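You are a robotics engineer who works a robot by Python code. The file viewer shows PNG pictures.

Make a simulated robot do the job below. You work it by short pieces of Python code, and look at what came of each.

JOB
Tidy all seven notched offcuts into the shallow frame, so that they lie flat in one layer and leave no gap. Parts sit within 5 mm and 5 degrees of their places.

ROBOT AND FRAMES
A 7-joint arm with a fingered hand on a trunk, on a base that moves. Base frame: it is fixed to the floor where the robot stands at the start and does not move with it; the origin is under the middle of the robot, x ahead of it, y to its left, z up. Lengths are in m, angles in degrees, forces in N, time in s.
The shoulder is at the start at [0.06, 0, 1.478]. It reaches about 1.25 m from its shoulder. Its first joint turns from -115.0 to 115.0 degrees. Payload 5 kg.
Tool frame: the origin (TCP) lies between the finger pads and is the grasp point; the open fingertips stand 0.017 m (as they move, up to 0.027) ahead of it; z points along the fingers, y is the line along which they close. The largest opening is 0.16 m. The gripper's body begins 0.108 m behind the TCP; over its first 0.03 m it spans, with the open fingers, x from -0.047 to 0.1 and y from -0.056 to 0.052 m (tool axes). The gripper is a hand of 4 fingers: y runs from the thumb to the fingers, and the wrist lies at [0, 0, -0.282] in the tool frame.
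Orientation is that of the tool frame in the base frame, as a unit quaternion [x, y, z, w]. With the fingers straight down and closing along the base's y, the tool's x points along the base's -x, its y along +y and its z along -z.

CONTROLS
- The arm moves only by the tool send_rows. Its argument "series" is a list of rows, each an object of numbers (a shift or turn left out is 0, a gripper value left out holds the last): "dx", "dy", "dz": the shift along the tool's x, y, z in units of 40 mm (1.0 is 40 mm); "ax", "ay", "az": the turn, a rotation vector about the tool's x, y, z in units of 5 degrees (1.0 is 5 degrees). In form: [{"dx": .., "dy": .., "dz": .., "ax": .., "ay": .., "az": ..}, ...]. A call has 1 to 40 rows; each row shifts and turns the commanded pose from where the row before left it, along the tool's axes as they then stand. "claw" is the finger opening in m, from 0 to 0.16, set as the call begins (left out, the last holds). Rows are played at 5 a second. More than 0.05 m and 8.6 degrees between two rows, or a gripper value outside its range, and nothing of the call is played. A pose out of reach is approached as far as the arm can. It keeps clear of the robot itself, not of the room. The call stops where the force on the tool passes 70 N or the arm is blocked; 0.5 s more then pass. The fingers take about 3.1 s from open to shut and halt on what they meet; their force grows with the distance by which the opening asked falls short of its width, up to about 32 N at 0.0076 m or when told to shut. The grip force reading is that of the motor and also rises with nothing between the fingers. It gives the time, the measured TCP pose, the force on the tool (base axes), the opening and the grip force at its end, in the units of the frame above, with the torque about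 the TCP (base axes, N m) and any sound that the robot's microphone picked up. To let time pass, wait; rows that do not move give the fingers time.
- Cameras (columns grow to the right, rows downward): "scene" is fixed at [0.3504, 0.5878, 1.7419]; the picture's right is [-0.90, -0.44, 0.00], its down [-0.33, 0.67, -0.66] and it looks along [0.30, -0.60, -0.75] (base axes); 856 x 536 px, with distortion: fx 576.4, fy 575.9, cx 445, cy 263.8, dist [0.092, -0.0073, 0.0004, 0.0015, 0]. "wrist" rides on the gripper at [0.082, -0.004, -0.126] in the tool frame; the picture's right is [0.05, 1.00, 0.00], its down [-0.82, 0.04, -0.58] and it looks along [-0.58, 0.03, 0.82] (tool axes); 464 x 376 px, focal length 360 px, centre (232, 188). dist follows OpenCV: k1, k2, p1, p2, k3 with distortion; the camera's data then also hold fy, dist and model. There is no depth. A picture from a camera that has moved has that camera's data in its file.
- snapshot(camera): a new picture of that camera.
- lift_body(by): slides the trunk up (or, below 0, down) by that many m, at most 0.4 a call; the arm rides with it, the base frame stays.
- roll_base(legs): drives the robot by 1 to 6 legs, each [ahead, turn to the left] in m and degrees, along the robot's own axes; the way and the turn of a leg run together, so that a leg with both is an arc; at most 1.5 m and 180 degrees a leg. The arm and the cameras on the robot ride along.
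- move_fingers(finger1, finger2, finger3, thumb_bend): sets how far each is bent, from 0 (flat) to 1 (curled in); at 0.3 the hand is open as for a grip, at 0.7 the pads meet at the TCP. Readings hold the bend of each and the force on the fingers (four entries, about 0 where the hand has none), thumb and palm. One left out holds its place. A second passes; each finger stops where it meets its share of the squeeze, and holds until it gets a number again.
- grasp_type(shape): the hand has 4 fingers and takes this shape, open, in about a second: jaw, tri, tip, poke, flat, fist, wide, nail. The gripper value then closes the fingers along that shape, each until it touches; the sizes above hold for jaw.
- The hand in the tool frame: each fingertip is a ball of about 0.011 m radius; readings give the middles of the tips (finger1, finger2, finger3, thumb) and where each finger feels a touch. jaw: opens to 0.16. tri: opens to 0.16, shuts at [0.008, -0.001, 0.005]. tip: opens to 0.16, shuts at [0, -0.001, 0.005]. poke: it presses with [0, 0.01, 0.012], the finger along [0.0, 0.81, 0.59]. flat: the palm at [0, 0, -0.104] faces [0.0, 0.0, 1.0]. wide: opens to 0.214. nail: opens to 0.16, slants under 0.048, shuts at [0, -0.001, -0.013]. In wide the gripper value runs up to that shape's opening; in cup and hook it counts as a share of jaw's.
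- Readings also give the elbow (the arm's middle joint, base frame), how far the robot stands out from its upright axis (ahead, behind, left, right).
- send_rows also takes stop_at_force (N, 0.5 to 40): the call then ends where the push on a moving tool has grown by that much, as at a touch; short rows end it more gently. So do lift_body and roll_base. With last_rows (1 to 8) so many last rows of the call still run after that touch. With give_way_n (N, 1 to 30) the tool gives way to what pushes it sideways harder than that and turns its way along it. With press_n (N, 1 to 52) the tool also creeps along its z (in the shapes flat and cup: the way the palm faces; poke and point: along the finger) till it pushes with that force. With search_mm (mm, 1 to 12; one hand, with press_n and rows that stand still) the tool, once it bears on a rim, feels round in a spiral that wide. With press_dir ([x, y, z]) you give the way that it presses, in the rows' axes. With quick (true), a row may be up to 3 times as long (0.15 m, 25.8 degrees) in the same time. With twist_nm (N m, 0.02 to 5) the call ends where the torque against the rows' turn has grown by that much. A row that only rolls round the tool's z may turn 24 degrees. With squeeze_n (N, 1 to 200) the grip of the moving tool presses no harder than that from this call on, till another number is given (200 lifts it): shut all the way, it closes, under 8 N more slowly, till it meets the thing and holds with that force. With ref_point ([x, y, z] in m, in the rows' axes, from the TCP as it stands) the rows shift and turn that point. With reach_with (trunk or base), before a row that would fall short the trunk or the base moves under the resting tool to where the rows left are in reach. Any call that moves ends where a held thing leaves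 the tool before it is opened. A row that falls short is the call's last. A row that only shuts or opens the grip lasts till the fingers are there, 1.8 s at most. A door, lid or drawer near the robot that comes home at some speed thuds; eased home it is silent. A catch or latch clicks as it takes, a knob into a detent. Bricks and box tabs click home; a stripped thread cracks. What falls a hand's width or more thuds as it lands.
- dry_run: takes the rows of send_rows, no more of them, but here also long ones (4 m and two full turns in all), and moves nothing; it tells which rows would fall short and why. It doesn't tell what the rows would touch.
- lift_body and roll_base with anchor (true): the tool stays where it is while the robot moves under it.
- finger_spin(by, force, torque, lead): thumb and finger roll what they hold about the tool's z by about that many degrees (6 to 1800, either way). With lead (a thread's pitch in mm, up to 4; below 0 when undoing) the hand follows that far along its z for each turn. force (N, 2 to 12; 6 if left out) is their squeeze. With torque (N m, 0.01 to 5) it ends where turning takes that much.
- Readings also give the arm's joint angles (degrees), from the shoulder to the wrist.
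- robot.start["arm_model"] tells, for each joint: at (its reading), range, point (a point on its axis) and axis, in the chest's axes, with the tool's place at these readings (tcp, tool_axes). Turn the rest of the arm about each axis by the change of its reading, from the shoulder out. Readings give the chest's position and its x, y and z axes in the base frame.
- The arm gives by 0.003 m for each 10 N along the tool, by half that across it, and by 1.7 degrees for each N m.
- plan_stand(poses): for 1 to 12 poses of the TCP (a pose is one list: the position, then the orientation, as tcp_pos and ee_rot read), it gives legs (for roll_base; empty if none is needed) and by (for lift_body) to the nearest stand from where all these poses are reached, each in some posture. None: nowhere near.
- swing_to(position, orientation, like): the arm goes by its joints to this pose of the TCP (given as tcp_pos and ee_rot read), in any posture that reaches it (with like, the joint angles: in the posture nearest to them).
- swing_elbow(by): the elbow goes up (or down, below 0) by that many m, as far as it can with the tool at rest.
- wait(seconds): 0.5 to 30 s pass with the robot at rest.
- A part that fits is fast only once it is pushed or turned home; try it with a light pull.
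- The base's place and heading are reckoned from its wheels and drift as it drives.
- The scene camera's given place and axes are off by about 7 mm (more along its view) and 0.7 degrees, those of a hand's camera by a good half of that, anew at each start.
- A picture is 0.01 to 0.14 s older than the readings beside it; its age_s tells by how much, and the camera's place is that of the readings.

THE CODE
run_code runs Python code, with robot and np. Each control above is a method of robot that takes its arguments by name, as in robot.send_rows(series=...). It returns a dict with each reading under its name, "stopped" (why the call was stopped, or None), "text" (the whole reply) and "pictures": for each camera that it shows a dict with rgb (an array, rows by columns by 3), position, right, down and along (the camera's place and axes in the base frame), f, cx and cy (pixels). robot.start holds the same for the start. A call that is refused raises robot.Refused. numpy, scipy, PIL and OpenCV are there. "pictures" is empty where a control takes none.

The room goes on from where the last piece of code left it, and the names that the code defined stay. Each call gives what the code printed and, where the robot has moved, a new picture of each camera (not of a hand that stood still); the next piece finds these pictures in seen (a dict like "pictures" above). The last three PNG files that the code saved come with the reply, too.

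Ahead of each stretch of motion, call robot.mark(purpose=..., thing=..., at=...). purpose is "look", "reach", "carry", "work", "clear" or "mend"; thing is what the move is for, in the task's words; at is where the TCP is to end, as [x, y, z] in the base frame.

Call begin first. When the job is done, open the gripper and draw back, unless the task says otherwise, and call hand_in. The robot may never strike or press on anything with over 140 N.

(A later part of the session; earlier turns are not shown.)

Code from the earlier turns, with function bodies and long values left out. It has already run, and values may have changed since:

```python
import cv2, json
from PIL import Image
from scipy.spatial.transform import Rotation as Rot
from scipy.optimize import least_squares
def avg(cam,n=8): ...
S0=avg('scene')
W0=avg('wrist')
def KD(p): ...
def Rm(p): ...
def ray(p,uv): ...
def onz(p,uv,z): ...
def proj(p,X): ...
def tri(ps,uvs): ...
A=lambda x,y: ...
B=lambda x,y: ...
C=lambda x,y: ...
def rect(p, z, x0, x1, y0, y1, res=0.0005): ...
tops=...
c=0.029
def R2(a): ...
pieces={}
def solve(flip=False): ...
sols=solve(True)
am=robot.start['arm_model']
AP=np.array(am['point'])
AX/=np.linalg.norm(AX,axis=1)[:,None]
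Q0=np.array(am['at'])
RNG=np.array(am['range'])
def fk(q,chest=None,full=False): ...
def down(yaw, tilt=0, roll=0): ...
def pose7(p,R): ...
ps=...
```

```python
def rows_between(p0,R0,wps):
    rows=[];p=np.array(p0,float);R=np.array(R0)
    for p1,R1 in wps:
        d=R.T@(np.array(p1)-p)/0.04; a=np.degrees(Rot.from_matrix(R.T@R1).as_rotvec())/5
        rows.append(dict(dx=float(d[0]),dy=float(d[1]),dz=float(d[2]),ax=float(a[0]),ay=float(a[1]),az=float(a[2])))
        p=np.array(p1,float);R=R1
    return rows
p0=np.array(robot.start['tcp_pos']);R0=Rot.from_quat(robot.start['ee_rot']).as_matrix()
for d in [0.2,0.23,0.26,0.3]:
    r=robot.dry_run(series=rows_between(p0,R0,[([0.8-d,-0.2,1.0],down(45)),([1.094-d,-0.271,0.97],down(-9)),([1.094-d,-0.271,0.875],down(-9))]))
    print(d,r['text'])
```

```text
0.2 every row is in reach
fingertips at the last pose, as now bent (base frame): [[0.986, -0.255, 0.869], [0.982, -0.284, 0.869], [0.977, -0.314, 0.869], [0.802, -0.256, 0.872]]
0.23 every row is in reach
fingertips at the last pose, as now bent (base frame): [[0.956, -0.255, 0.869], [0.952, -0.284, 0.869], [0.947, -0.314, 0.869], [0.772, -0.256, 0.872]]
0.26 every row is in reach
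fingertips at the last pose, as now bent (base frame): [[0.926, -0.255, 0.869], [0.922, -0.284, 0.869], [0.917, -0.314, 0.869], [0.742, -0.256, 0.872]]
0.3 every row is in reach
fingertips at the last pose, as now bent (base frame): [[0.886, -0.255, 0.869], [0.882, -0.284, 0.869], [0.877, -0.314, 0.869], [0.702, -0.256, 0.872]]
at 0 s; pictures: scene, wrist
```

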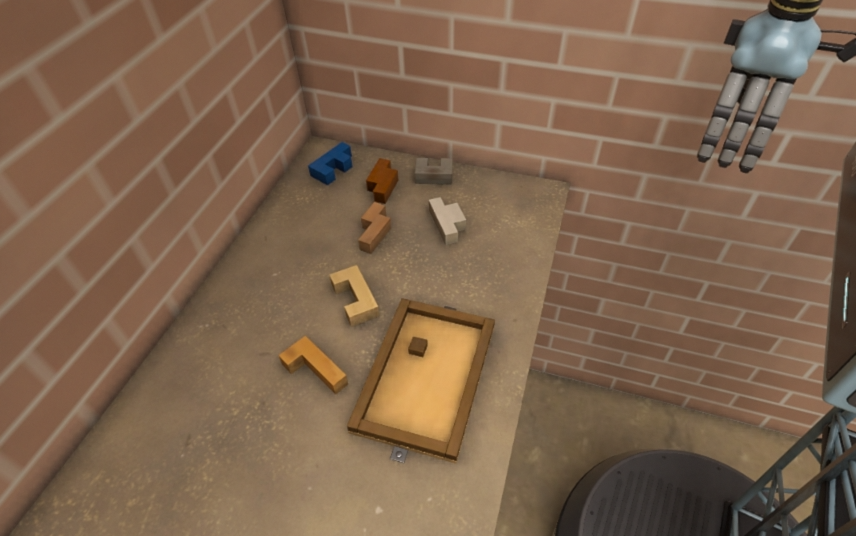

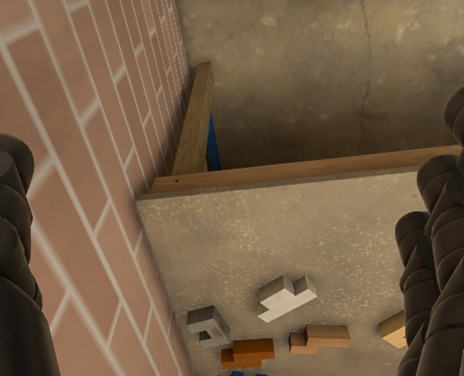

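```python
p,R,pts=fk([0,60,0,90,0,30,0],full=True);print(p,R,pts)
def ik(p,R,q0,chest):
    q0=np.array(q0,float)
    def f(q):
        pp,RR=fk(q,chest); return np.r_[(pp-p)*1000,np.degrees(Rot.from_matrix(R.T@RR).as_rotvec())*5,(q[2])*0.02,(q-q0)*0.005]
    r=least_squares(f,np.clip(q0,RNG[:,0]+1,RNG[:,1]-1),bounds=(RNG[:,0],RNG[:,1])); return r.x,np.linalg.norm(r.fun[:6])
ch=(np.array([0.25,0,1.478]),np.eye(3))
for nm,p,y in [('white',[0.75,-0.22,.875],45),('whiteF',[0.61,0.22,.875],100),('blue',[1.094,-0.271,.875],-9),('blueF',[0.55,0.16,.875],-170),('brown',[0.94,-0.27,.875],100),('grey',[0.846,-0.35,.875],25),('grey',[0.846,-0.35,.875],205),('or',[0.68,0.09,.875],10),('or',[0.68,0.09,.875],190)]:
    for q7 in [-120,0,120]:
        q,e=ik(np.array(p),down(y),[0,60,0,90,0,30,q7],ch); print(nm,y,q.round(0),round(e,1))
```

```text
[ 0.7816  0.0001 -0.447 ] [[ 0.0001  1.     -0.0001]
 [ 1.     -0.0001 -0.0001]
 [-0.0001 -0.0001 -1.    ]] [[ 0.06    0.0001 -0.0999]
 [ 0.06    0.0001  0.0001]
 [ 0.1896  0.0001  0.075 ]
 [ 0.5138  0.0001  0.2123]
 [ 0.625   0.0001  0.1062]
 [ 0.7816  0.0001 -0.1652]
 [ 0.7816  0.0001 -0.2352]]
white 45 [ 28.  69.   2. 115.  21.  -4. -94.] 0.0
white 45 [ 24.  69.  -3. 115. -34.  -5. -36.] 0.0
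white 45 [ 17.  69. -10. 115. -64. -10.  -2.] 0.0
whiteF 100 [-30.  71.   6. 129.  16. -20. -83.] 0.0
whiteF 100 [-41.  70.  -4. 129. -12. -20. -49.] 0.0
whiteF 100 [-49.  71. -11. 129. 153.  23. 151.] 0.0
blue -9 [ 17.  85.  -5.  56.   7.  40. -14.] 0.0
blue -9 [ 19.  85.  -0.  56.   0.  40. -10.] 0.0
blue -9 [21. 85.  5. 56. -7. 40. -6.] 0.0
blueF -170 [ -36.   74.   -2.  137.   -3.  -32. -152.] 0.0
blueF -170 [-11.  77.  17. 137.  27. -37. 162.] 0.0
blueF -170 [-17.  76.  12. 137.  21. -35. 172.] 0.0
brown 100 [  23.   74.   -0.   87.    1.   19. -124.] 0.0
brown 100 [  29.   74.    8.   87.  -22.   21. -106.] 0.0
brown 100 [ -6.  84. -41.  92.  90.  40. 172.] 29.1
grey 25 [ 29.  72.  -5.  94.  20.  15. -75.] 0.0
grey 25 [ 36.  72.   4.  94. -15.  14. -46.] 0.0
grey 25 [ 42.  73.  11.  94. -38.  17. -26.] 0.0
grey 205 [  63.   82.   38.   97.  -90.   38. -172.] 16.4
grey 205 [26. 72. -9. 94. 33. 16. 94.] 0.0
grey 205 [ 33.  72.  -1.  94.   3.  14. 119.] 0.0
or 10 [ -2.  71.  10. 128.  27. -21. -30.] 0.0
or 10 [-13.  70.   1. 128.   2. -18.   1.] 0.0
or 10 [-24.  71.  -9. 128. -24. -20.  34.] 0.0
or 190 [ -19.   70.   -4.  128.  -13.  -19. -161.] 0.0
or 190 [  2.  72.  14. 128.  35. -24. 139.] 0.0
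or 190 [ -7.  70.   6. 128.  16. -19. 164.] 0.0
at 0 s; pictures: none, as the robot has not moved
```

```python
robot.mark(purpose='reach',thing='brown notched offcut',at=[0.93,-0.27,0.872])
r=robot.roll_base(legs=[[0.25,0]]); print(r['text'])
r=robot.grasp_type(shape='tip'); print(r['text'])
```

```text
time: 2.1
tcp_pos: [0.5319, -0.3418, 1.1725]
ee_rot: [0.0, 1.0, 0.0, -0.001]
ft_force: [0.5, -0.5, 0.1]
ft_torque: [-0.03, 0.06, 0.0]
grip_width: 0.1602
grip_force: 0.1
shape: jaw
bend: [0.3, 0.3, 0.3, 0.3]
finger forces: [0.0, 0.1, 0.0, 0.0, 0.0, 0.1]
fingertips: [[0.0306, 0.0902, 0.0066], [0.0001, 0.09, 0.0077], [-0.03, 0.0905, 0.007], [0.0005, -0.0919, 0.0034]]
joint angles: [72.5, 29.1, 16.4, 140.7, -35.5, 13.7, -113.4]
elbow: [0.4093, -0.2659, 1.8938]
trunk travel left (down, up): [-0.833, 0.157]
robot x, y, heading: [0.2528, -0.0005, 0.1]
stands out: [0.341, 0.31, 0.35, 0.45]
chest position: [0.2544, 0.0006, 1.4769]
chest axes: [[1.0, 0.0022, -0.0006], [-0.0022, 1.0, 0.0001], [0.0006, -0.0001, 1.0]]
time: 3.0
tcp_pos: [0.5303, -0.342, 1.173]
ee_rot: [0.0, 1.0, 0.0, 0.0]
ft_force: [-0.1, 0.5, 0.5]
ft_torque: [0.0, -0.02, 0.02]
grip_width: 0.1602
grip_force: 0.1
shape: tip
bend: [0.06, 0.3, 0.06, 0.24]
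finger forces: [0.0, 0.0, 0.0, 0.0, 0.0, 0.0]
fingertips: [[0.0297, 0.1195, -0.0113], [0.0001, 0.09, 0.0077], [-0.0305, 0.12, -0.0107], [0.0002, -0.0933, 0.0041]]
joint angles: [72.5, 29.1, 16.4, 140.7, -35.4, 13.7, -113.4]
elbow: [0.4059, -0.2626, 1.8947]
trunk travel left (down, up): [-0.833, 0.157]
robot x, y, heading: [0.2523, -0.0005, 0.1]
stands out: [0.34, 0.31, 0.35, 0.451]
chest position: [0.2527, -0.0007, 1.4781]
chest axes: [[1.0, 0.0022, 0.0], [-0.0022, 1.0, 0.0001], [0.0, -0.0001, 1.0]]
at 3 s; pictures: scene, wrist
```

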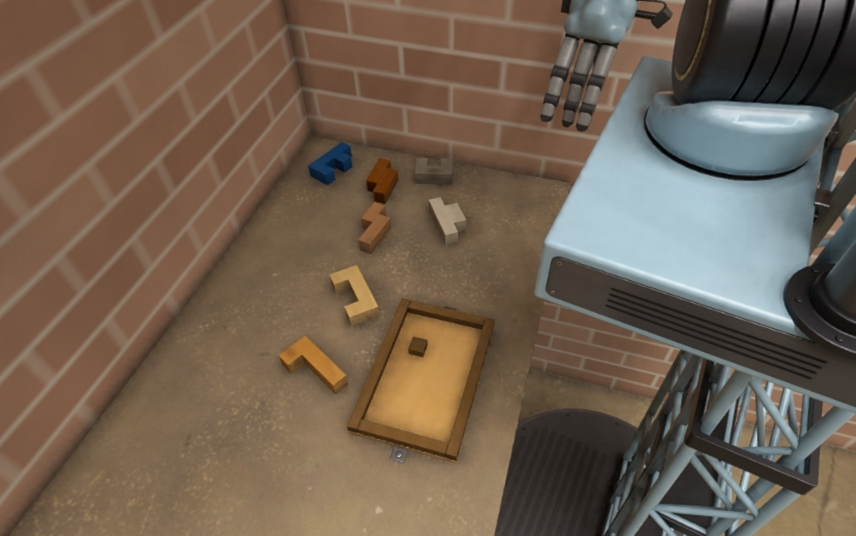

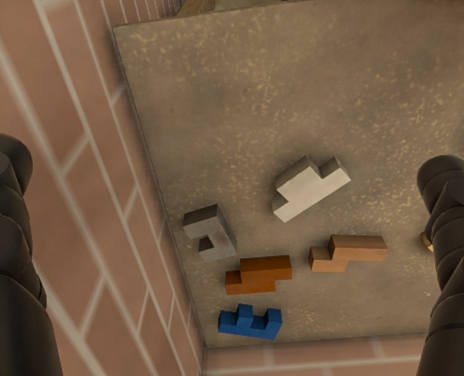

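```python
W1=avg('wrist'); S1=avg('scene')
print(W1['position'],Rm(W1),W1['position']-W0['position'])
from scipy.ndimage import map_coordinates, gaussian_filter
from scipy.sparse import lil_matrix
# ---------- model ----------
GP=dict(c=0.029,ins=0.001,h=0.030,zt=0.851, fx=0.566,fy=-0.003,fa=10.0,fW=0.147,fL=0.235,rw=0.0185,zf=0.005,zr=0.018,pw=0.027,ph=0.018)
GS=dict(c=.001,ins=.001,h=.003,zt=.01,fx=.02,fy=.02,fa=3,fW=.005,fL=.005,rw=.003,zf=.004,zr=.005,pw=.003,ph=.005)
for k,p in pieces.items():
    G=p['G'].astype(float); ar=np.sum(G[:,0]*np.roll(G[:,1],-1)-G[:,1]*np.roll(G[:,0],-1))
    if ar<0: G=G[::-1]
    d=np.roll(G,-1,0)-G; d/=np.linalg.norm(d,axis=1)[:,None]; n=np.c_[-d[:,1],d[:,0]]
    p['P']=G; p['N']=n+np.roll(n,1,0)
def piece_geom(k,g):
    p=pieces[k]; V=p['P']*g['c']+p['N']*g['ins']; n=len(V); h=g['h']/2
    T=np.c_[V,np.full(n,h)];Bm=np.c_[V,np.full(n,-h)]
    E=np.concatenate([np.stack([T,np.roll(T,-1,0)],1),np.stack([Bm,np.roll(Bm,-1,0)],1),np.stack([Bm,T],1)])
    return E
def piece_boxes(k,g):
    cs=set(pieces[k]['cells']);c=g['c'];e=g['ins'];h=g['h']/2;o=[]
    for i,j in cs:
        for di,dj in [(1,0),(0,1),(1,1)]:
            if all((i+a,j+b) in cs for a in range(di+1) for b in range(dj+1)): o.append([[i*c+e,j*c+e,-h],[(i+1+di)*c-e,(j+1+dj)*c-e,h]])
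    return np.array(o)
def rectE(x0,x1,y0,y1,z):
    V=np.array([[x0,y0,z],[x1,y0,z],[x1,y1,z],[x0,y1,z]]);return np.stack([V,np.roll(V,-1,0)],1)
def frame_geom(g):
    W=g['fW']/2;L=g['fL']/2;r=g['rw'];c=g['c'];w=g['pw']/2
    return np.concatenate([rectE(-W,W,-L,L,g['zr']),rectE(-W,W,-L,L,g['zf']),rectE(-W-r,W+r,-L-r,L+r,g['zr']),rectE(c-w,c+w,-1.5*c-w,-1.5*c+w,g['ph']),rectE(c-w,c+w,-1.5*c-w,-1.5*c+w,g['zf'])])
def frame_boxes(g):
    W=g['fW']/2;L=g['fL']/2;r=g['rw'];c=g['c'];w=g['pw']/2;z=g['zr']
    return np.array([[[-W-r,-L-r,0],[-W,L+r,z]],[[W,-L-r,0],[W+r,L+r,z]],[[-W,-L-r,0],[W,-L,z]],[[-W,L,0],[W,L+r,z]],[[c-w,-1.5*c-w,0],[c+w,-1.5*c+w,g['ph']]]])
def Rz(a): return Rot.from_euler('z',a,degrees=True).as_matrix()
cen=np.array([0.566,-0.003])+R2(10)@[0.073,0.1175]; GP['fx'],GP['fy']=cen
def frame_T(g): return Rz(g['fa']),np.array([g['fx'],g['fy'],g['zt']])
# piece states: 'flat' states have x,y,a (+ base rotation Rb, rest height); 'free' states have 6 dof
ST={k+'0':dict(k=k,type='flat',x=np.array([*p['o'],p['a']]),Rb=np.eye(3),on='t') for k,p in pieces.items()}
def state_T(s,g,x=None):
    x=s['x'] if x is None else x
    if s['type']=='flat':
        Rb=s['Rb']; zmin=(piece_geom(s['k'],g).reshape(-1,3)@Rb.T)[:,2].min()
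        return Rz(x[2])@Rb,np.array([x[0],x[1],g['zt']+(g['zf'] if s['on']=='f' else 0)-zmin])
    R=Rot.from_rotvec(np.radians(x[3:])).as_matrix()@s['Rb']
    return R,x[:3]-R@s['piv']
CAL=dict(scene=np.zeros(6),wrist=np.zeros(6))
def cam_of(v,cal=None,dv=None):
    p=dict(v['p']);cal=CAL[v['cam']] if cal is None else cal; dv=v['d'] if dv is None else dv
    R=v['R0'];e=cal+dv
    p['position']=v['p']['position']+R.T@e[:3]
    R=Rot.from_rotvec(np.radians(e[3:])).as_matrix()@R
    p['right'],p['down'],p['along']=R; return p
VIEWS={}
def add_view(name,cam,p,states,mask=None,frame=True):
    im=p['rgb'].astype(float)
    VIEWS[name]=dict(cam=cam,p=p,R0=Rm(p),d=np.zeros(6),states=list(states),mask=mask,frame=frame,im=im,obs=[])
def objs(v,g):
    o=[(s,piece_geom(ST[s]['k'],g),piece_boxes(ST[s]['k'],g),state_T(ST[s],g)) for s in v['states']]
    if v['frame']: o.append(('frame',frame_geom(g),frame_boxes(g),frame_T(g)))
    return o
def visible(X,o,O,grow=-0.00015):
    vis=np.ones(len(X),bool)
    for _,_,bx,(R,t) in O:
        a=(o-t)@R; d=(X-t)@R-a; d=np.where(np.abs(d)<1e-12,1e-12,d)
        for lo,hi in bx:
            t0=(lo-grow-a)/d;t1=(hi+grow-a)/d
            tn=np.minimum(t0,t1).max(1);tf=np.maximum(t0,t1).min(1)
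            vis&=~((tn<tf)&(tn<1)&(tf>0))
    return vis
def samples(v,step=3.):
    p=cam_of(v);O=objs(v,GP);out=[];H,Wd=v['im'].shape[:2]
    for nm,E,_,(R,t) in O:
        for i,e in enumerate(E@R.T+t):
            if ((e-p['position'])@p['along']).min()<0.03: continue
            uv=proj(p,e);L=np.linalg.norm(uv[1]-uv[0])
            if L<5 or L>3000: continue
            n=int(min(max((L-4)/step,1),40)); s=(np.arange(n)+.5)/n*(1-4/L)+2/L
            X=e[0]+s[:,None]*(e[1]-e[0]);u=proj(p,X);tt=proj(p,X+(e[1]-e[0])*0.01)-u;tt/=np.linalg.norm(tt,axis=1)[:,None]
            ok=visible(X,p['position'],O)&(u[:,0]>4)&(u[:,0]<Wd-5)&(u[:,1]>4)&(u[:,1]<H-5)
            if v['mask'] is not None and ok.any(): ok[ok]&=~v['mask'][u[ok,1].astype(int),u[ok,0].astype(int)]
            if ok.any(): out.append((nm,i,s[ok],u[ok],np.c_[-tt[ok,1],tt[ok,0]]))
    return out
def measure(v,rad=3.,thr=3.,only=None):
    sm=samples(v);obs=[]
    if not sm: v['obs']=[];return
    allu=np.concatenate([x[3] for x in sm]);alln=np.concatenate([x[4] for x in sm]);alli=np.concatenate([np.full(len(x[2]),j) for j,x in enumerate(sm)])
    ts=np.arange(-rad-1,rad+1.01,0.25)
    for j,(nm,i,s,u,n) in enumerate(sm):
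        if only and nm not in only: continue
        oth=(alli!=j)&(np.abs(alln@n[0])>0.9)
        dmin=np.linalg.norm(u[:,None]-allu[oth][None],axis=2).min(1) if oth.any() else np.full(len(u),99.)
        tg=np.c_[n[:,1],-n[:,0]];pr=0
        for a in (-1,0,1):
            q=u[:,None]+ts[None,:,None]*n[:,None]+a*tg[:,None]
            pr=pr+np.stack([map_coordinates(v['im'][...,ch],[q[...,1],q[...,0]],order=1,mode='nearest') for ch in range(3)],-1)/3
        gr=np.linalg.norm(pr[:,4:]-pr[:,:-4],axis=2);gr=gaussian_filter(gr,(0,1.5));tc=ts[2:-2]
        lim=np.minimum(rad,np.maximum(dmin/2,1.0))
        sc_=np.where(np.abs(tc)[None]<=lim[:,None]+.26,gr,0);m=sc_.argmax(1).clip(1,len(tc)-2);ii=np.arange(len(u))
        a,b,cc=gr[ii,m-1],gr[ii,m],gr[ii,m+1];ok=(b>=a)&(b>=cc)&(b>thr)&(dmin>2.8)
        off=tc[m]+0.25*0.5*(a-cc)/np.minimum(a-2*b+cc,-1e-9)
        if ok.any(): obs.append((nm,i,s[ok],(u+off[:,None]*n)[ok],n[ok],np.minimum(b[ok]/15,1)))
    v['obs']=obs
def fit(views,states=(),glob=(),cals=(),vdel=(),sig=0.35,verbose=True):
    items=[('g',k) for k in glob]+[('s',s) for s in states]+[('c',k) for k in cals]+[('v',k) for k in vdel]
    x0=[];sl={};sc=[]
    for it in items:
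        t,k=it
        a={'g':lambda:np.array([GP[k]]),'s':lambda:ST[k]['x'],'c':lambda:CAL[k],'v':lambda:VIEWS[k]['d']}[t]()
        sl[it]=slice(len(x0),len(x0)+len(a));x0+=list(a)
        sc+={1:[0.1 if k=='fa' else .001],3:[.001,.001,.5],6:[.001]*3+[.2]*3}[len(a)]
    x0=np.array(x0,float);sc=np.array(sc)
    D={}
    for vn in views:
        D[vn]={}
        for nm in set(o[0] for o in VIEWS[vn]['obs']):
            oo=[o for o in VIEWS[vn]['obs'] if o[0]==nm]
            D[vn][nm]=[np.concatenate([np.full(len(o[2]),o[1]) for o in oo])]+[np.concatenate([o[j] for o in oo]) for j in (2,3,4,5)]
    def res(x,split=False):
        g=dict(GP)
        for k in glob:g[k]=x[sl['g',k]][0]
        cache={};out=[];rep={}
        for vn in views:
            v=VIEWS[vn];p=cam_of(v,x[sl['c',v['cam']]] if v['cam'] in cals else None,x[sl['v',vn]] if vn in vdel else None)
            Xs=[];U=[];N=[];Wt=[]
            for nm,(ei,s,u,n,w) in D[vn].items():
                if nm not in cache:
                    E,(R,t)=(frame_geom(g),frame_T(g)) if nm=='frame' else (piece_geom(ST[nm]['k'],g),state_T(ST[nm],g,x[sl['s',nm]] if nm in states else None))
                    cache[nm]=E@R.T+t
                E=cache[nm][ei];Xs.append(E[:,0]+s[:,None]*(E[:,1]-E[:,0]));U.append(u);N.append(n);Wt.append(w)
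            if not Xs: continue
            e=((proj(p,np.concatenate(Xs))-np.concatenate(U))*np.concatenate(N)).sum(1);rep[vn]=e
            z=e/sig; out.append(np.sign(z)*np.sqrt(np.log1p(z*z))*np.concatenate(Wt)*0.5)
        if split: return rep
        for k in glob: out.append((x[sl['g',k]]-GP0[k])/GS[k])
        for k in cals: out.append(x[sl['c',k]]/({'scene':np.array([.007]*3+[.7]*3),'wrist':np.array([.004]*3+[.4]*3)}[k]))
        for k in vdel: out.append(x[sl['v',k]]/VSIG)
        for k in states:
            out.append((x[sl['s',k]]-ST[k].get('x0',x0[sl['s',k]]))/ST[k].get('sg',sc[sl['s',k]]*20))
        return np.concatenate(out)
    r=least_squares(lambda z:res(x0+z*sc),np.zeros(len(x0)),method='lm',max_nfev=15*len(x0),diff_step=None,xtol=1e-4,ftol=1e-5)
    x=x0+r.x*sc
    for (t,k),s in sl.items():
        if t=='g':GP[k]=float(x[s][0])
        elif t=='s':ST[k]['x']=x[s].copy()
        elif t=='c':CAL[k]=x[s].copy()
        else:VIEWS[k]['d']=x[s].copy()
    sd=np.sqrt(np.diag(np.linalg.pinv(r.jac.T@r.jac)))*sc
    if verbose: print({k:(len(e),round(float(np.median(np.abs(e))),2)) for k,e in res(x,True).items()})
    return {k[1]:sd[s] for k,s in sl.items()}
GP0=dict(GP);VSIG=np.array([.0007]*3+[.08]*3)
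def show(vn,fn,box=None,z=3):
    v=VIEWS[vn];im=np.clip(v['im'],0,255).astype(np.uint8)
    x0,y0,x1,y1=box or (0,0,im.shape[1],im.shape[0])
    im=cv2.resize(im[y0:y1,x0:x1],None,fx=z,fy=z,interpolation=cv2.INTER_CUBIC)
    if v['mask'] is not None:
        m=cv2.resize(v['mask'][y0:y1,x0:x1].astype(np.uint8),None,fx=z,fy=z,interpolation=cv2.INTER_NEAREST)
        cv2.drawContours(im,cv2.findContours(m,cv2.RETR_LIST,cv2.CHAIN_APPROX_NONE)[0],-1,(255,0,255),1)
    for o in samples(v,2.):
        for u in o[3]: cv2.circle(im,tuple(np.round(((u-[x0,y0]+.5)*z-.5)*8).astype(int).tolist()),8,(0,255,0),-1,cv2.LINE_AA,3)
    Image.fromarray(im).save(fn)
cur={k:k+'0' for k in pieces}
m0=np.zeros((376,464),bool);m0[:,400:]=True
m1=np.zeros((376,464),bool);m1[:,412:]=True
add_view('S0','scene',S0,cur.values());add_view('W0','wrist',W0,cur.values(),m0);add_view('W1','wrist',W1,cur.values(),m1)
import time;t=time.time()
for rad,sg in [(5,2),(3,1),(2,.5),(1.5,.35)]:
    for v in VIEWS.values(): measure(v,rad)
    sd=fit(list(VIEWS),list(cur.values()),list(GP),['scene','wrist'],['W0','W1'],sig=sg)
print(time.time()-t,{k:(round(v,4),round(float(sd[k][0]),4)) for k,v in GP.items()},CAL)
for s in cur.values(): print(s,ST[s]['x'])
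show('S0','a.png',(260,130,510,480),4);show('W1','b.png',(170,140,420,350),5)
```

```text
[ 0.4498 -0.3492  1.2976] [[-0.0531  0.9986  0.0011]
 [ 0.8154  0.0427  0.5774]
 [ 0.5765  0.0315 -0.8165]] [ 0.2539 -0.0018 -0.0005]
{'S0': (603, 0.18), 'W0': (258, 0.21), 'W1': (361, 0.15)}
{'S0': (605, 0.15), 'W0': (261, 0.13), 'W1': (385, 0.12)}
{'S0': (619, 0.14), 'W0': (265, 0.13), 'W1': (388, 0.11)}
{'S0': (615, 0.11), 'W0': (268, 0.13), 'W1': (383, 0.11)}
4.829017877578735 {'c': (0.0292, 0.0002), 'ins': (0.0005, 0.0001), 'h': (0.031, 0.0002), 'zt': (0.851, 0.004), 'fx': (0.6125, 0.0035), 'fy': (0.1262, 0.0037), 'fa': (10.0573, 0.2551), 'fW': (0.1488, 0.001), 'fL': (0.2358, 0.0013), 'rw': (0.0187, 0.0003), 'zf': (0.0038, 0.0027), 'zr': (0.0195, 0.0027), 'pw': (0.0285, 0.0009), 'ph': (0.0196, 0.0025)} {'scene': array([ 0.0007,  0.0009, -0.0043,  0.0126, -0.172 , -0.1737]), 'wrist': array([-0.001 ,  0.0002,  0.0012, -0.    ,  0.1123, -0.1925])}
blue0 [ 1.0905 -0.3478 79.2978]
brown0 [ 0.9772 -0.3333 99.1973]
grey0 [ 0.8182 -0.4088 24.334 ]
white0 [  0.8041  -0.2528 135.0736]
tan0 [ 0.9085 -0.1949 90.0939]
yellow0 [  0.7515   0.0527 -37.8126]
orange0 [  0.7253   0.2026 -18.2028]
at 3 s; pictures: a.png, b.png
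```

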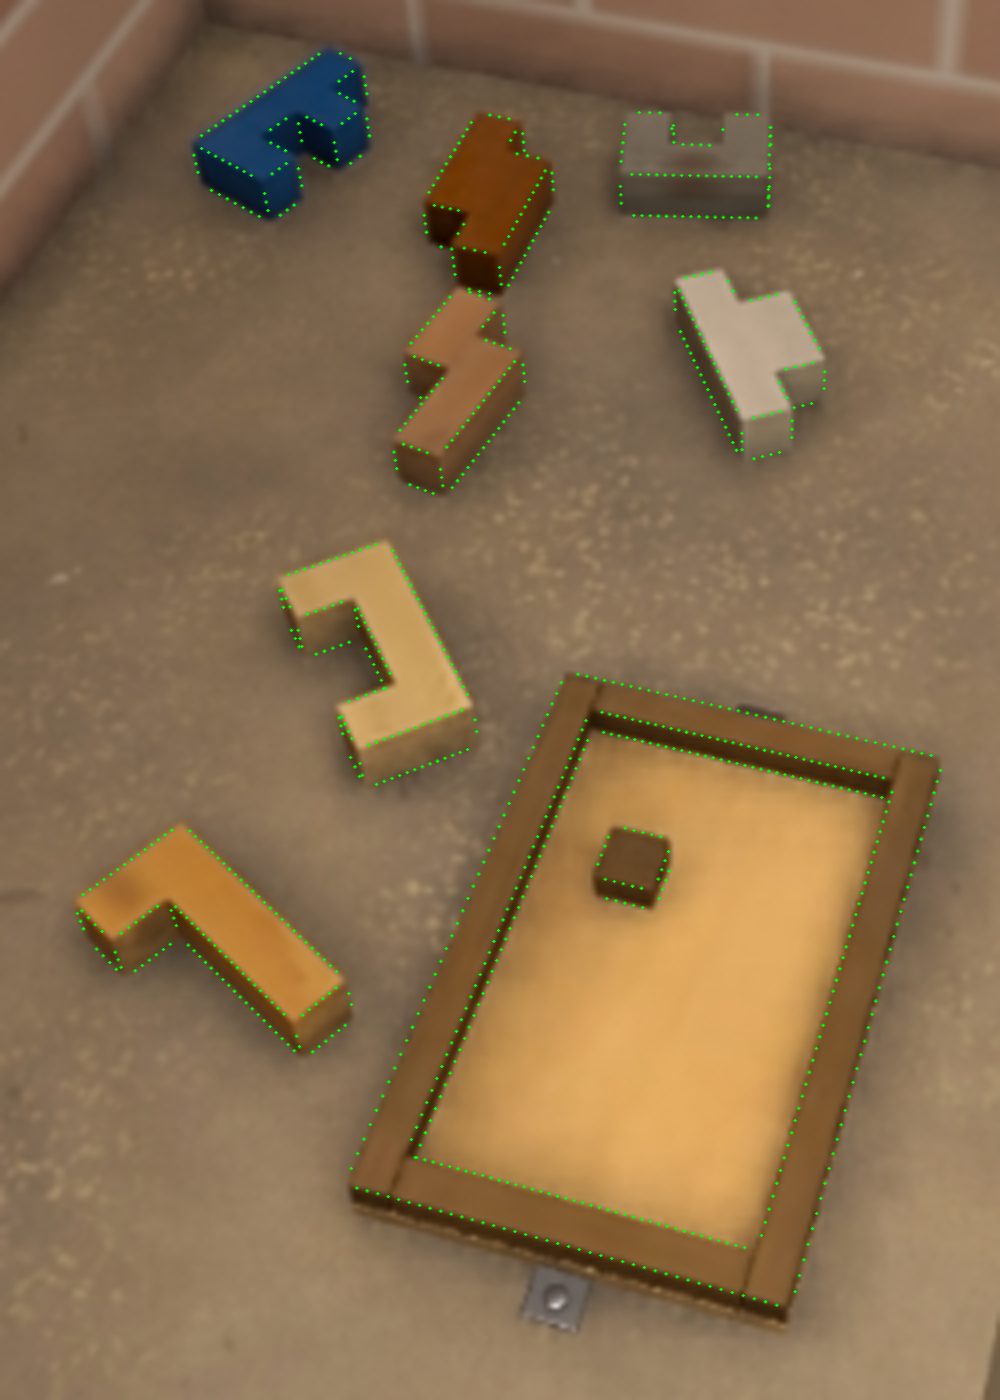

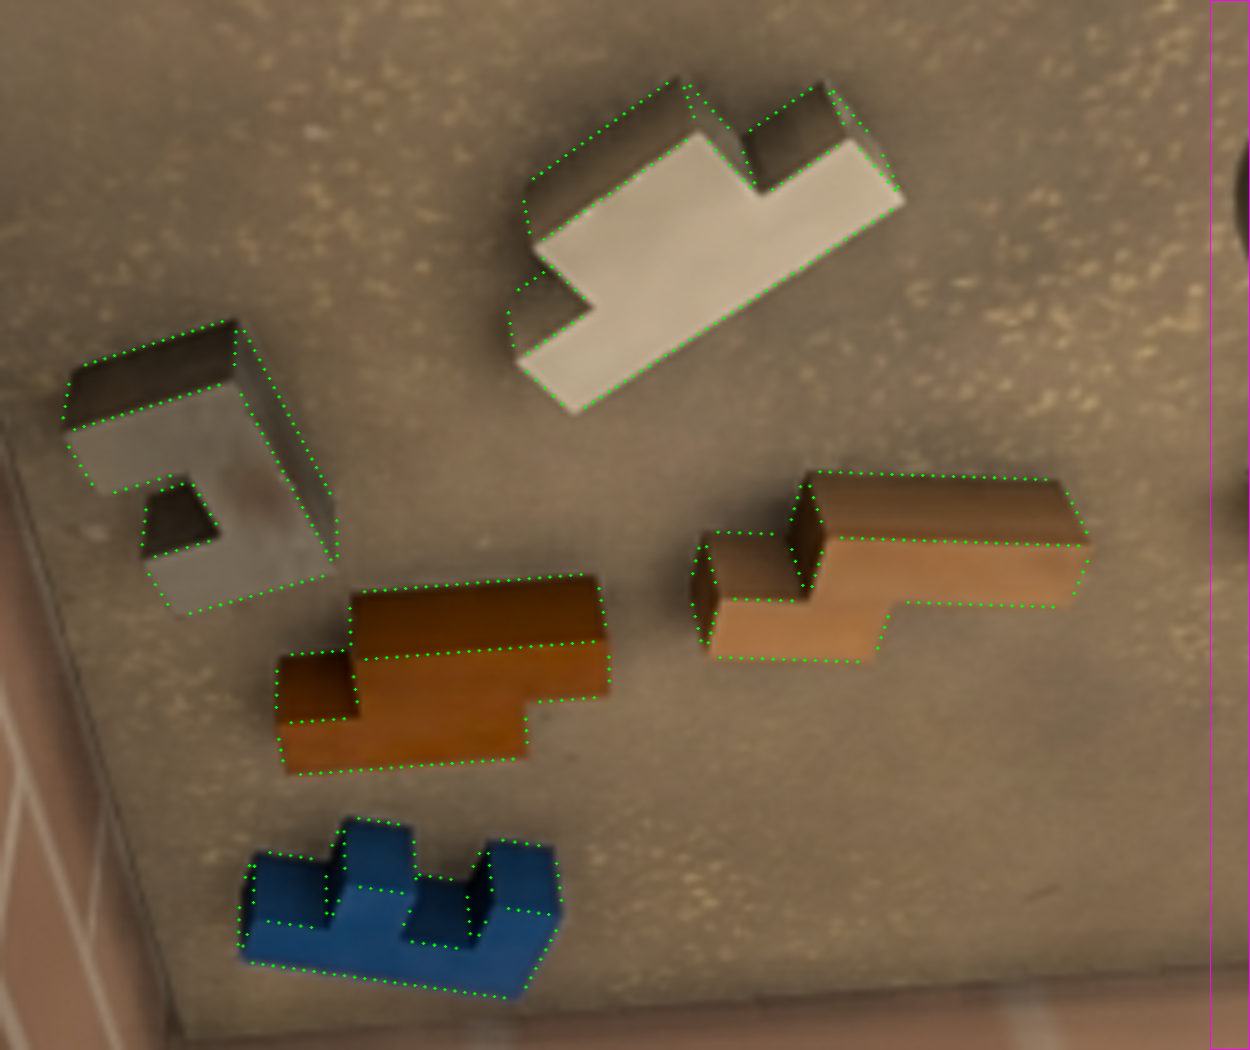

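```python
Sc=cam_of(VIEWS['S0']);Wc=cam_of(VIEWS['W1'])
Image.fromarray(rect(Wc,0.851,0.5,1.25,-0.55,0.0,0.0007)).save('a.png')
Image.fromarray(np.clip(S0['rgb'][0:180,680:856]*1.2,0,255).astype(np.uint8)).resize((176*6,180*6),Image.LANCZOS).save('b.png')
Image.fromarray(np.clip(S1['rgb'][0:140,520:700]*1.2,0,255).astype(np.uint8)).resize((180*6,140*6),Image.LANCZOS).save('c.png')
print(onz(Wc,[[113,28],[207,347],[170,219]],0.851), onz(Wc,[[420,334]],0.851))
print(onz(Sc,[[311,136],[569,182],[497,535],[15,535]],0.851))
```

```text
[[ 0.5463 -0.482   0.851 ]
 [ 1.1965 -0.3675  0.851 ]
 [ 0.8314 -0.4306  0.851 ]] [[1.126  0.0847 0.851 ]]
[[ 1.1983 -0.3648  0.851 ]
 [ 0.5491 -0.4832  0.851 ]
 [ 0.4003  0.3144  0.851 ]
 [ 1.0162  0.6011  0.851 ]]
at 3 s; pictures: a.png, b.png, c.png
```

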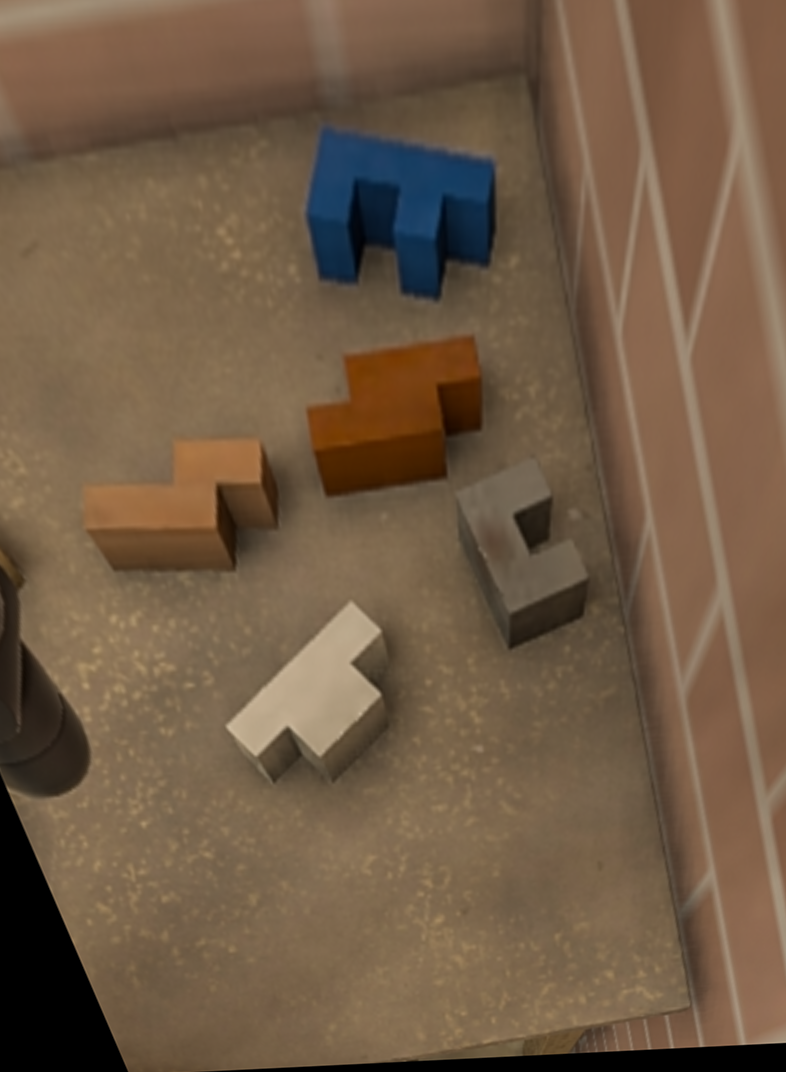

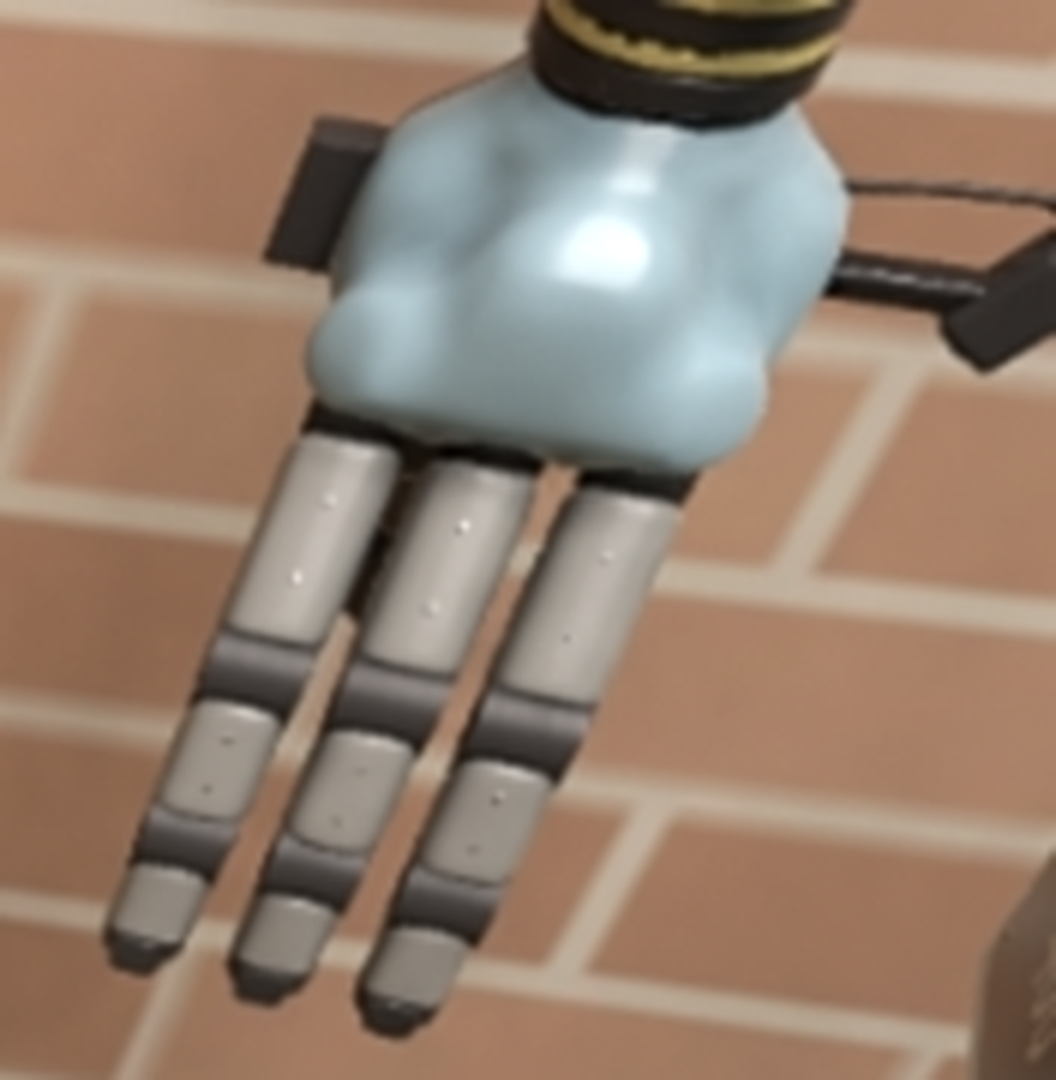

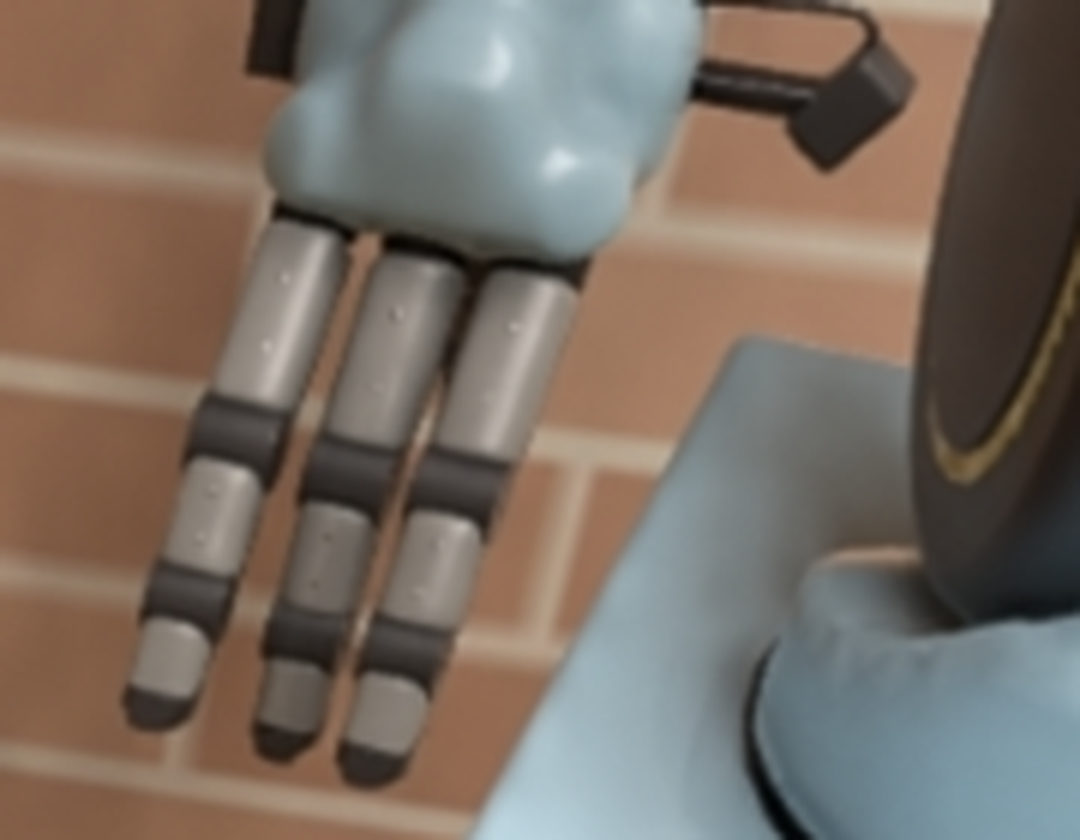

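```python
from scipy.spatial.transform import Slerp
U=np.array([np.cos(np.radians(10)),np.sin(np.radians(10)),0]);V=np.array([-U[1],U[0],0]);Z=np.array([0,0,1.])
CMD=dict(p=np.array([0.5311,-0.3425,1.1725]),R=down(89.9))
LOG=[]
def path(wps,vmax=0.04,wmax=7.5,blend=True,start=None):
    # wps: list of (p,(yaw,tilt[,roll])) or (p,R); smooth corners, eased ends
    p,R=start or (CMD['p'],CMD['R']);P=[np.array(p)];Rs=[R]
    for q,o in wps: P.append(np.array(q,float));Rs.append(o if isinstance(o,np.ndarray) and o.shape==(3,3) else down(*o))
    P=np.array(P);rr=Rot.from_matrix(np.array(Rs))
    L=[max(np.linalg.norm(P[i+1]-P[i])/vmax,np.degrees((rr[i].inv()*rr[i+1]).magnitude())/wmax,1e-3) for i in range(len(P)-1)]
    S=np.r_[0,np.cumsum(L)];T=S[-1];sl=Slerp(S,rr)
    n=int(np.ceil(T+(1.2 if T>1 else 0)));w=np.ones(n)
    if n>=4: w[0]=0.5;w[-1]=0.3; 
    elif n>=2: w[-1]=0.6
    s=np.cumsum(w)/w.sum()*T;out=[]
    for x in s:
        x=min(x,T);hw=min(0.8,x,T-x) if blend else 0
        xs=np.clip(x+np.linspace(-hw,hw,7),0,T)
        out.append((np.array([np.interp(xs,S,P[:,k]).mean() for k in range(3)]),sl(xs).mean().as_matrix()))
    return out
def brief(r):
    return {k:r.get(k) for k in ['stopped','time','tcp_pos','ft_force','ft_torque','grip_width','grip_force','joint angles','elbow','finger forces','fingertips','chest position']}
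def play(pts,quiet=False,**kw):
    global last
    for i in range(0,len(pts),40):
        ch=pts[i:i+40]
        r=robot.send_rows(series=rows_between(CMD['p'],CMD['R'],ch),**kw);last=r
        Rr=Rot.from_quat(r['ee_rot']).as_matrix();pr=np.array(r['tcp_pos'])
        if r['stopped']:
            CMD['p'],CMD['R']=pr,Rr;print(r['text']);return r
        CMD['p'],CMD['R']=ch[-1]
    w=r['pictures'].get('wrist')
    LOG.append(dict(pc=CMD['p'].copy(),Rc=CMD['R'].copy(),p=pr,R=Rr,q=r['joint angles'],cp=None if w is None else w['position'],cR=None if w is None else Rm(w),chest=r['chest position']))
    if not quiet:
        print('err mm',((pr-CMD['p'])*1000).round(1),'deg',np.degrees(Rot.from_matrix(Rr@CMD['R'].T).as_rotvec()).round(2));print(brief(r))
        ex=[l for l in r['text'].split('\n') if l.split(':')[0] not in robot.start]
        if ex: print(ex)
    return r
def go(wps,vmax=0.04,wmax=7.5,blend=True,**kw): return play(path(wps,vmax,wmax,blend),**kw)
def dry(wps):
    r=robot.dry_run(series=rows_between(CMD['p'],CMD['R'],[(np.array(p,float),o if isinstance(o,np.ndarray) else down(*o)) for p,o in wps]));print(r['text'].split('fingertips at')[0])
def pt(s,x):
    R,t=state_T(ST[s],GP);return R@np.array(x)+t
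c=GP['c']
pin=pt('brown0',[1.5*c,0.010,0.0155-0.010]);ya=ST['brown0']['x'][2]
print(pin,ya)
def tcp_for(pinch,R,zt=0.013,yo=-0.001): return np.array(pinch)-R@[0,yo,zt]
g1=tcp_for(pin,down(ya,26))
sp=np.array([0.70,-0.08,0.898])
for sp,yw in [(np.array([0.72,-0.09,0.898]),10),(np.array([0.93,-0.0,0.898]),10),(np.array([0.66,-0.12,0.898]),190),(np.array([0.63,-0.16,0.898]),10)]:
    print(sp,yw)
    for t in [-64,75]:
        q,e=ik(tcp_for(sp,down(yw,t)),down(yw,t),[0,60,0,90,0,30,-yw if yw<100 else -150],(np.array([0.253,0,1.478]),np.eye(3)));print(t,q.round(0),round(e,1))
dry([(g1+[0,0,0.1],(ya,26)),(g1,(ya,26))])
print(robot.snapshot(camera='wrist').keys())
```

```text
[ 0.9603 -0.2917  0.872 ] 99.19727947457379
[ 0.72  -0.09   0.898] 10
-64 [-32.  85.  -6. 113. -79.  53. 109.] 0.0
75 [ 43.  91.   5.  83.  35.  77. -83.] 0.0
[ 0.93  -0.     0.898] 10
-64 [-29.  86.  -6.  84. -64.  62.  77.] 0.0
75 [ 26.  97.   5.  58.  49.  87. -67.] 0.0
[ 0.66  -0.12   0.898] 190
-64 [ 112.  152.   87.  102.  -89.  115. -172.] 68.1
75 [-38.  94.  -7. 112. -72.  58. -67.] 0.0
[ 0.63  -0.16   0.898] 10
-64 [-25.  90.  -3. 123. -94.  58. 127.] 0.0
75 [ 53.  91.   4.  86.  25.  77. -85.] 0.0
every row is in reach

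dict_keys(['stopped', 'text', 'taken', 'pictures'])
at 3 s; pictures: scene, wrist
```

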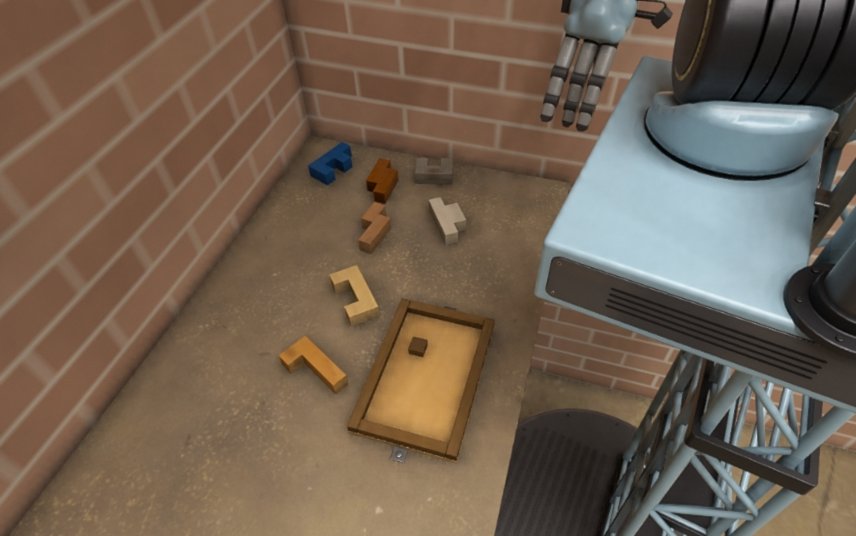

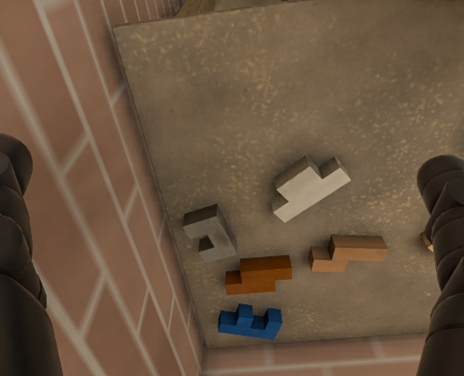

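```python
robot.mark(purpose='reach',thing='brown notched offcut',at=g1.tolist())
r=go([(g1+0.07*Z-0.03*U+0.008*V,(ya,26))],claw=0.11)
```

```text
err mm [-0.2  1.8 -0.1] deg [0.26 0.23 0.16]
{'stopped': None, 'time': 6.0, 'tcp_pos': [0.9346, -0.2854, 0.9536], 'ft_force': [-1.1, 0.2, -0.2], 'ft_torque': [-0.01, 0.0, 0.01], 'grip_width': 0.1118, 'grip_force': 0.1, 'joint angles': [28.6, 76.5, 15.3, 70.2, -31.8, 62.3, -99.2], 'elbow': [0.7515, -0.2285, 1.5512], 'finger forces': [0.0, 0.0, 0.0, 0.0, 0.0, 0.1], 'fingertips': [[0.0296, 0.123, -0.013], [-0.0005, 0.0659, 0.006], [-0.0299, 0.1236, -0.0129], [0.001, -0.0685, 0.0044]], 'chest position': [0.2528, -0.0006, 1.4784]}
["joints allow a turn about the tool's z of: [320.0, -80.0]"]
at 6 s; pictures: scene, wrist
```

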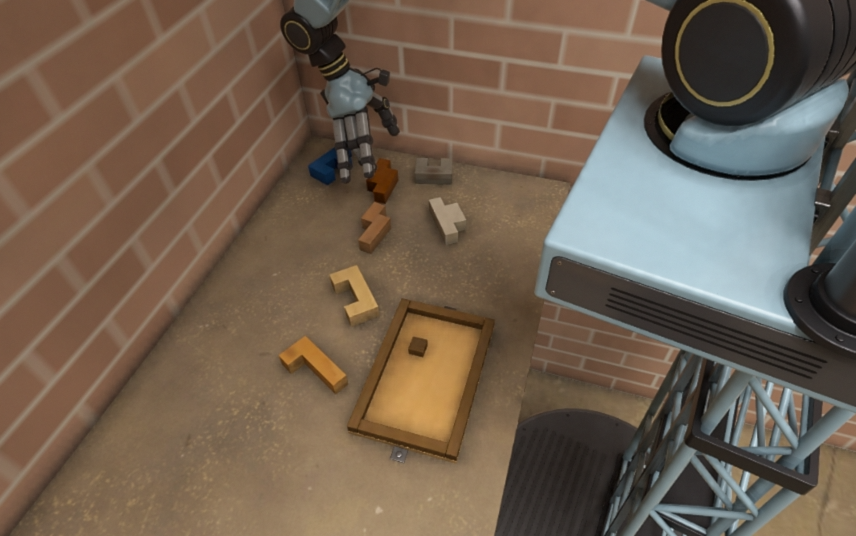

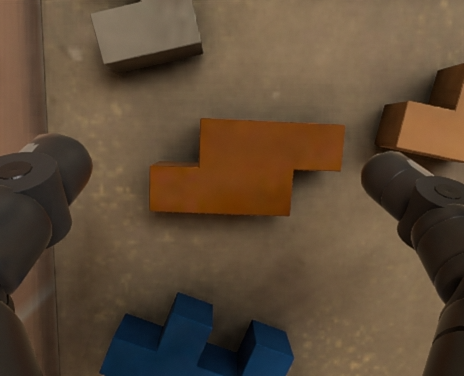

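```python
def toolpose(r): return np.array(r['tcp_pos']),Rot.from_quat(r['ee_rot']).as_matrix()
RCT=Rm(W0)@down(90)   # rows: camera axes in the tool frame (rough)
CT=dict(position=np.array([0.082,-0.004,-0.126]),right=RCT[0],down=RCT[1],along=RCT[2],f=360.2,cx=232.,cy=188.)
def fmask(r,pad=0.003):
    m=np.zeros((376,464),np.uint8)
    for i,t in enumerate(np.array(r['fingertips'])):
        sg=-1 if i==3 else 1
        ch=[t,t+[0,sg*0.016,-0.022],np.array([t[0],sg*(0.045+0.55*abs(t[1])),-0.058]),np.array([t[0],sg*0.04,-0.11])];rad=[0.011,0.015,0.016,0.016]
        for k in range(3):
            for s in np.linspace(0,1,12):
                X=ch[k]*(1-s)+ch[k+1]*s;d=(X-CT['position'])@CT['along']
                if d>0.02:
                    u=proj(CT,X)[0];cv2.circle(m,tuple(np.round(u).astype(int).tolist()),int((rad[k]*(1-s)+rad[k+1]*s+pad)*360/d*1.08),1,-1)
    return m>0
NV=[2]
def wview(states=None,n=5):
    nm='W%d'%NV[0];NV[0]+=1
    add_view(nm,'wrist',avg('wrist',n),states or list(cur.values()),fmask(last));VIEWS[nm]['cmd']=(CMD['p'].copy(),CMD['R'].copy());VIEWS[nm]['r']=last;return nm
def bundle(passes=((2,.5),(1.5,.35)),states=None,views=None,glob=None):
    views=views or list(VIEWS)
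    sts=states or sorted(set(o[0] for v in views for o in VIEWS[v]['obs'])-{'frame'})
    for rad,sg in passes:
        for v in views: measure(VIEWS[v],rad)
        sd=fit(views,sts,list(GP) if glob is None else glob,['scene','wrist'],[v for v in views if v[0]=='W'],sig=sg)
    print({k:(round(v,4),round(float(sd[k][0]),4)) for k,v in GP.items() if k in sd});print(CAL,sd['wrist'])
    return sd
vn=wview()
measure(VIEWS[vn],10)
sd=fit(list(VIEWS),list(cur.values()),list(GP),['scene','wrist'],['W0','W1',vn],sig=2)
sd=bundle(((5,1),(2,.5),(1.5,.35)))
for s in cur.values(): print(s,ST[s]['x'],sd[s])
print([VIEWS[v]['d'] for v in VIEWS])
show(vn,'a.png')
L=LOG[-1];print((L['cp']-L['p'])@L['R'],(L['cp']-L['pc'])@L['Rc'],L['cR']@L['R'],L['cR']@L['Rc'],RCT,sep='\n')
```

```text
{'S0': (615, 0.17), 'W0': (268, 0.18), 'W1': (383, 0.14), 'W2': (495, 0.24)}
{'S0': (620, 0.17), 'W0': (266, 0.18), 'W1': (388, 0.13), 'W2': (503, 0.19)}
{'S0': (622, 0.14), 'W0': (266, 0.14), 'W1': (387, 0.13), 'W2': (505, 0.19)}
{'S0': (616, 0.11), 'W0': (268, 0.14), 'W1': (384, 0.13), 'W2': (506, 0.18)}
{'c': (0.0291, 0.0001), 'ins': (0.0007, 0.0), 'h': (0.031, 0.0002), 'zt': (0.8535, 0.0023), 'fx': (0.6129, 0.0023), 'fy': (0.1273, 0.0034), 'fa': (10.2112, 0.1872), 'fW': (0.1485, 0.0008), 'fL': (0.2353, 0.001), 'rw': (0.0186, 0.0003), 'zf': (0.0037, 0.0027), 'zr': (0.0194, 0.0027), 'pw': (0.0285, 0.0009), 'ph': (0.0195, 0.0025)}
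{'scene': array([ 0.0001, -0.0007, -0.0046,  0.0604, -0.13  , -0.0235]), 'wrist': array([-0.0012,  0.0027,  0.0024,  0.0017, -0.1528, -0.0862])} [0.0033 0.0026 0.0025 0.087  0.0895 0.1276]
blue0 [ 1.0905 -0.3438 79.4438] [0.0029 0.0034 0.1899]
brown0 [ 0.9774 -0.33   99.2397] [0.0027 0.0033 0.164 ]
grey0 [ 0.8191 -0.4056 24.5036] [0.0026 0.0033 0.2162]
white0 [  0.8049  -0.2503 135.2533] [0.0024 0.0032 0.275 ]
tan0 [ 0.9087 -0.1921 90.2035] [0.0025 0.0032 0.2546]
yellow0 [  0.7515   0.0543 -37.5632] [0.0023 0.0031 0.5998]
orange0 [  0.725    0.204  -18.0819] [0.0024 0.0031 0.3824]
[array([0., 0., 0., 0., 0., 0.]), array([-0.0003,  0.0004,  0.0002,  0.0244,  0.0728, -0.0021]), array([ 0.0003, -0.0003, -0.0004,  0.0112, -0.0392,  0.0128]), array([-0.    , -0.    ,  0.0002, -0.0355, -0.0397, -0.0141])]
Traceback (most recent call last):
  File "code15", line 35, in <module>
    L=LOG[-1];print((L['cp']-L['p'])@L['R'],(L['cp']-L['pc'])@L['Rc'],L['cR']@L['R'],L['cR']@L['Rc'],RCT,sep='\n')
                     ~~~~~~~^~~~~~~
TypeError: unsupported operand type(s) for -: 'NoneType' and 'float'
at 6 s; pictures: a.png
```

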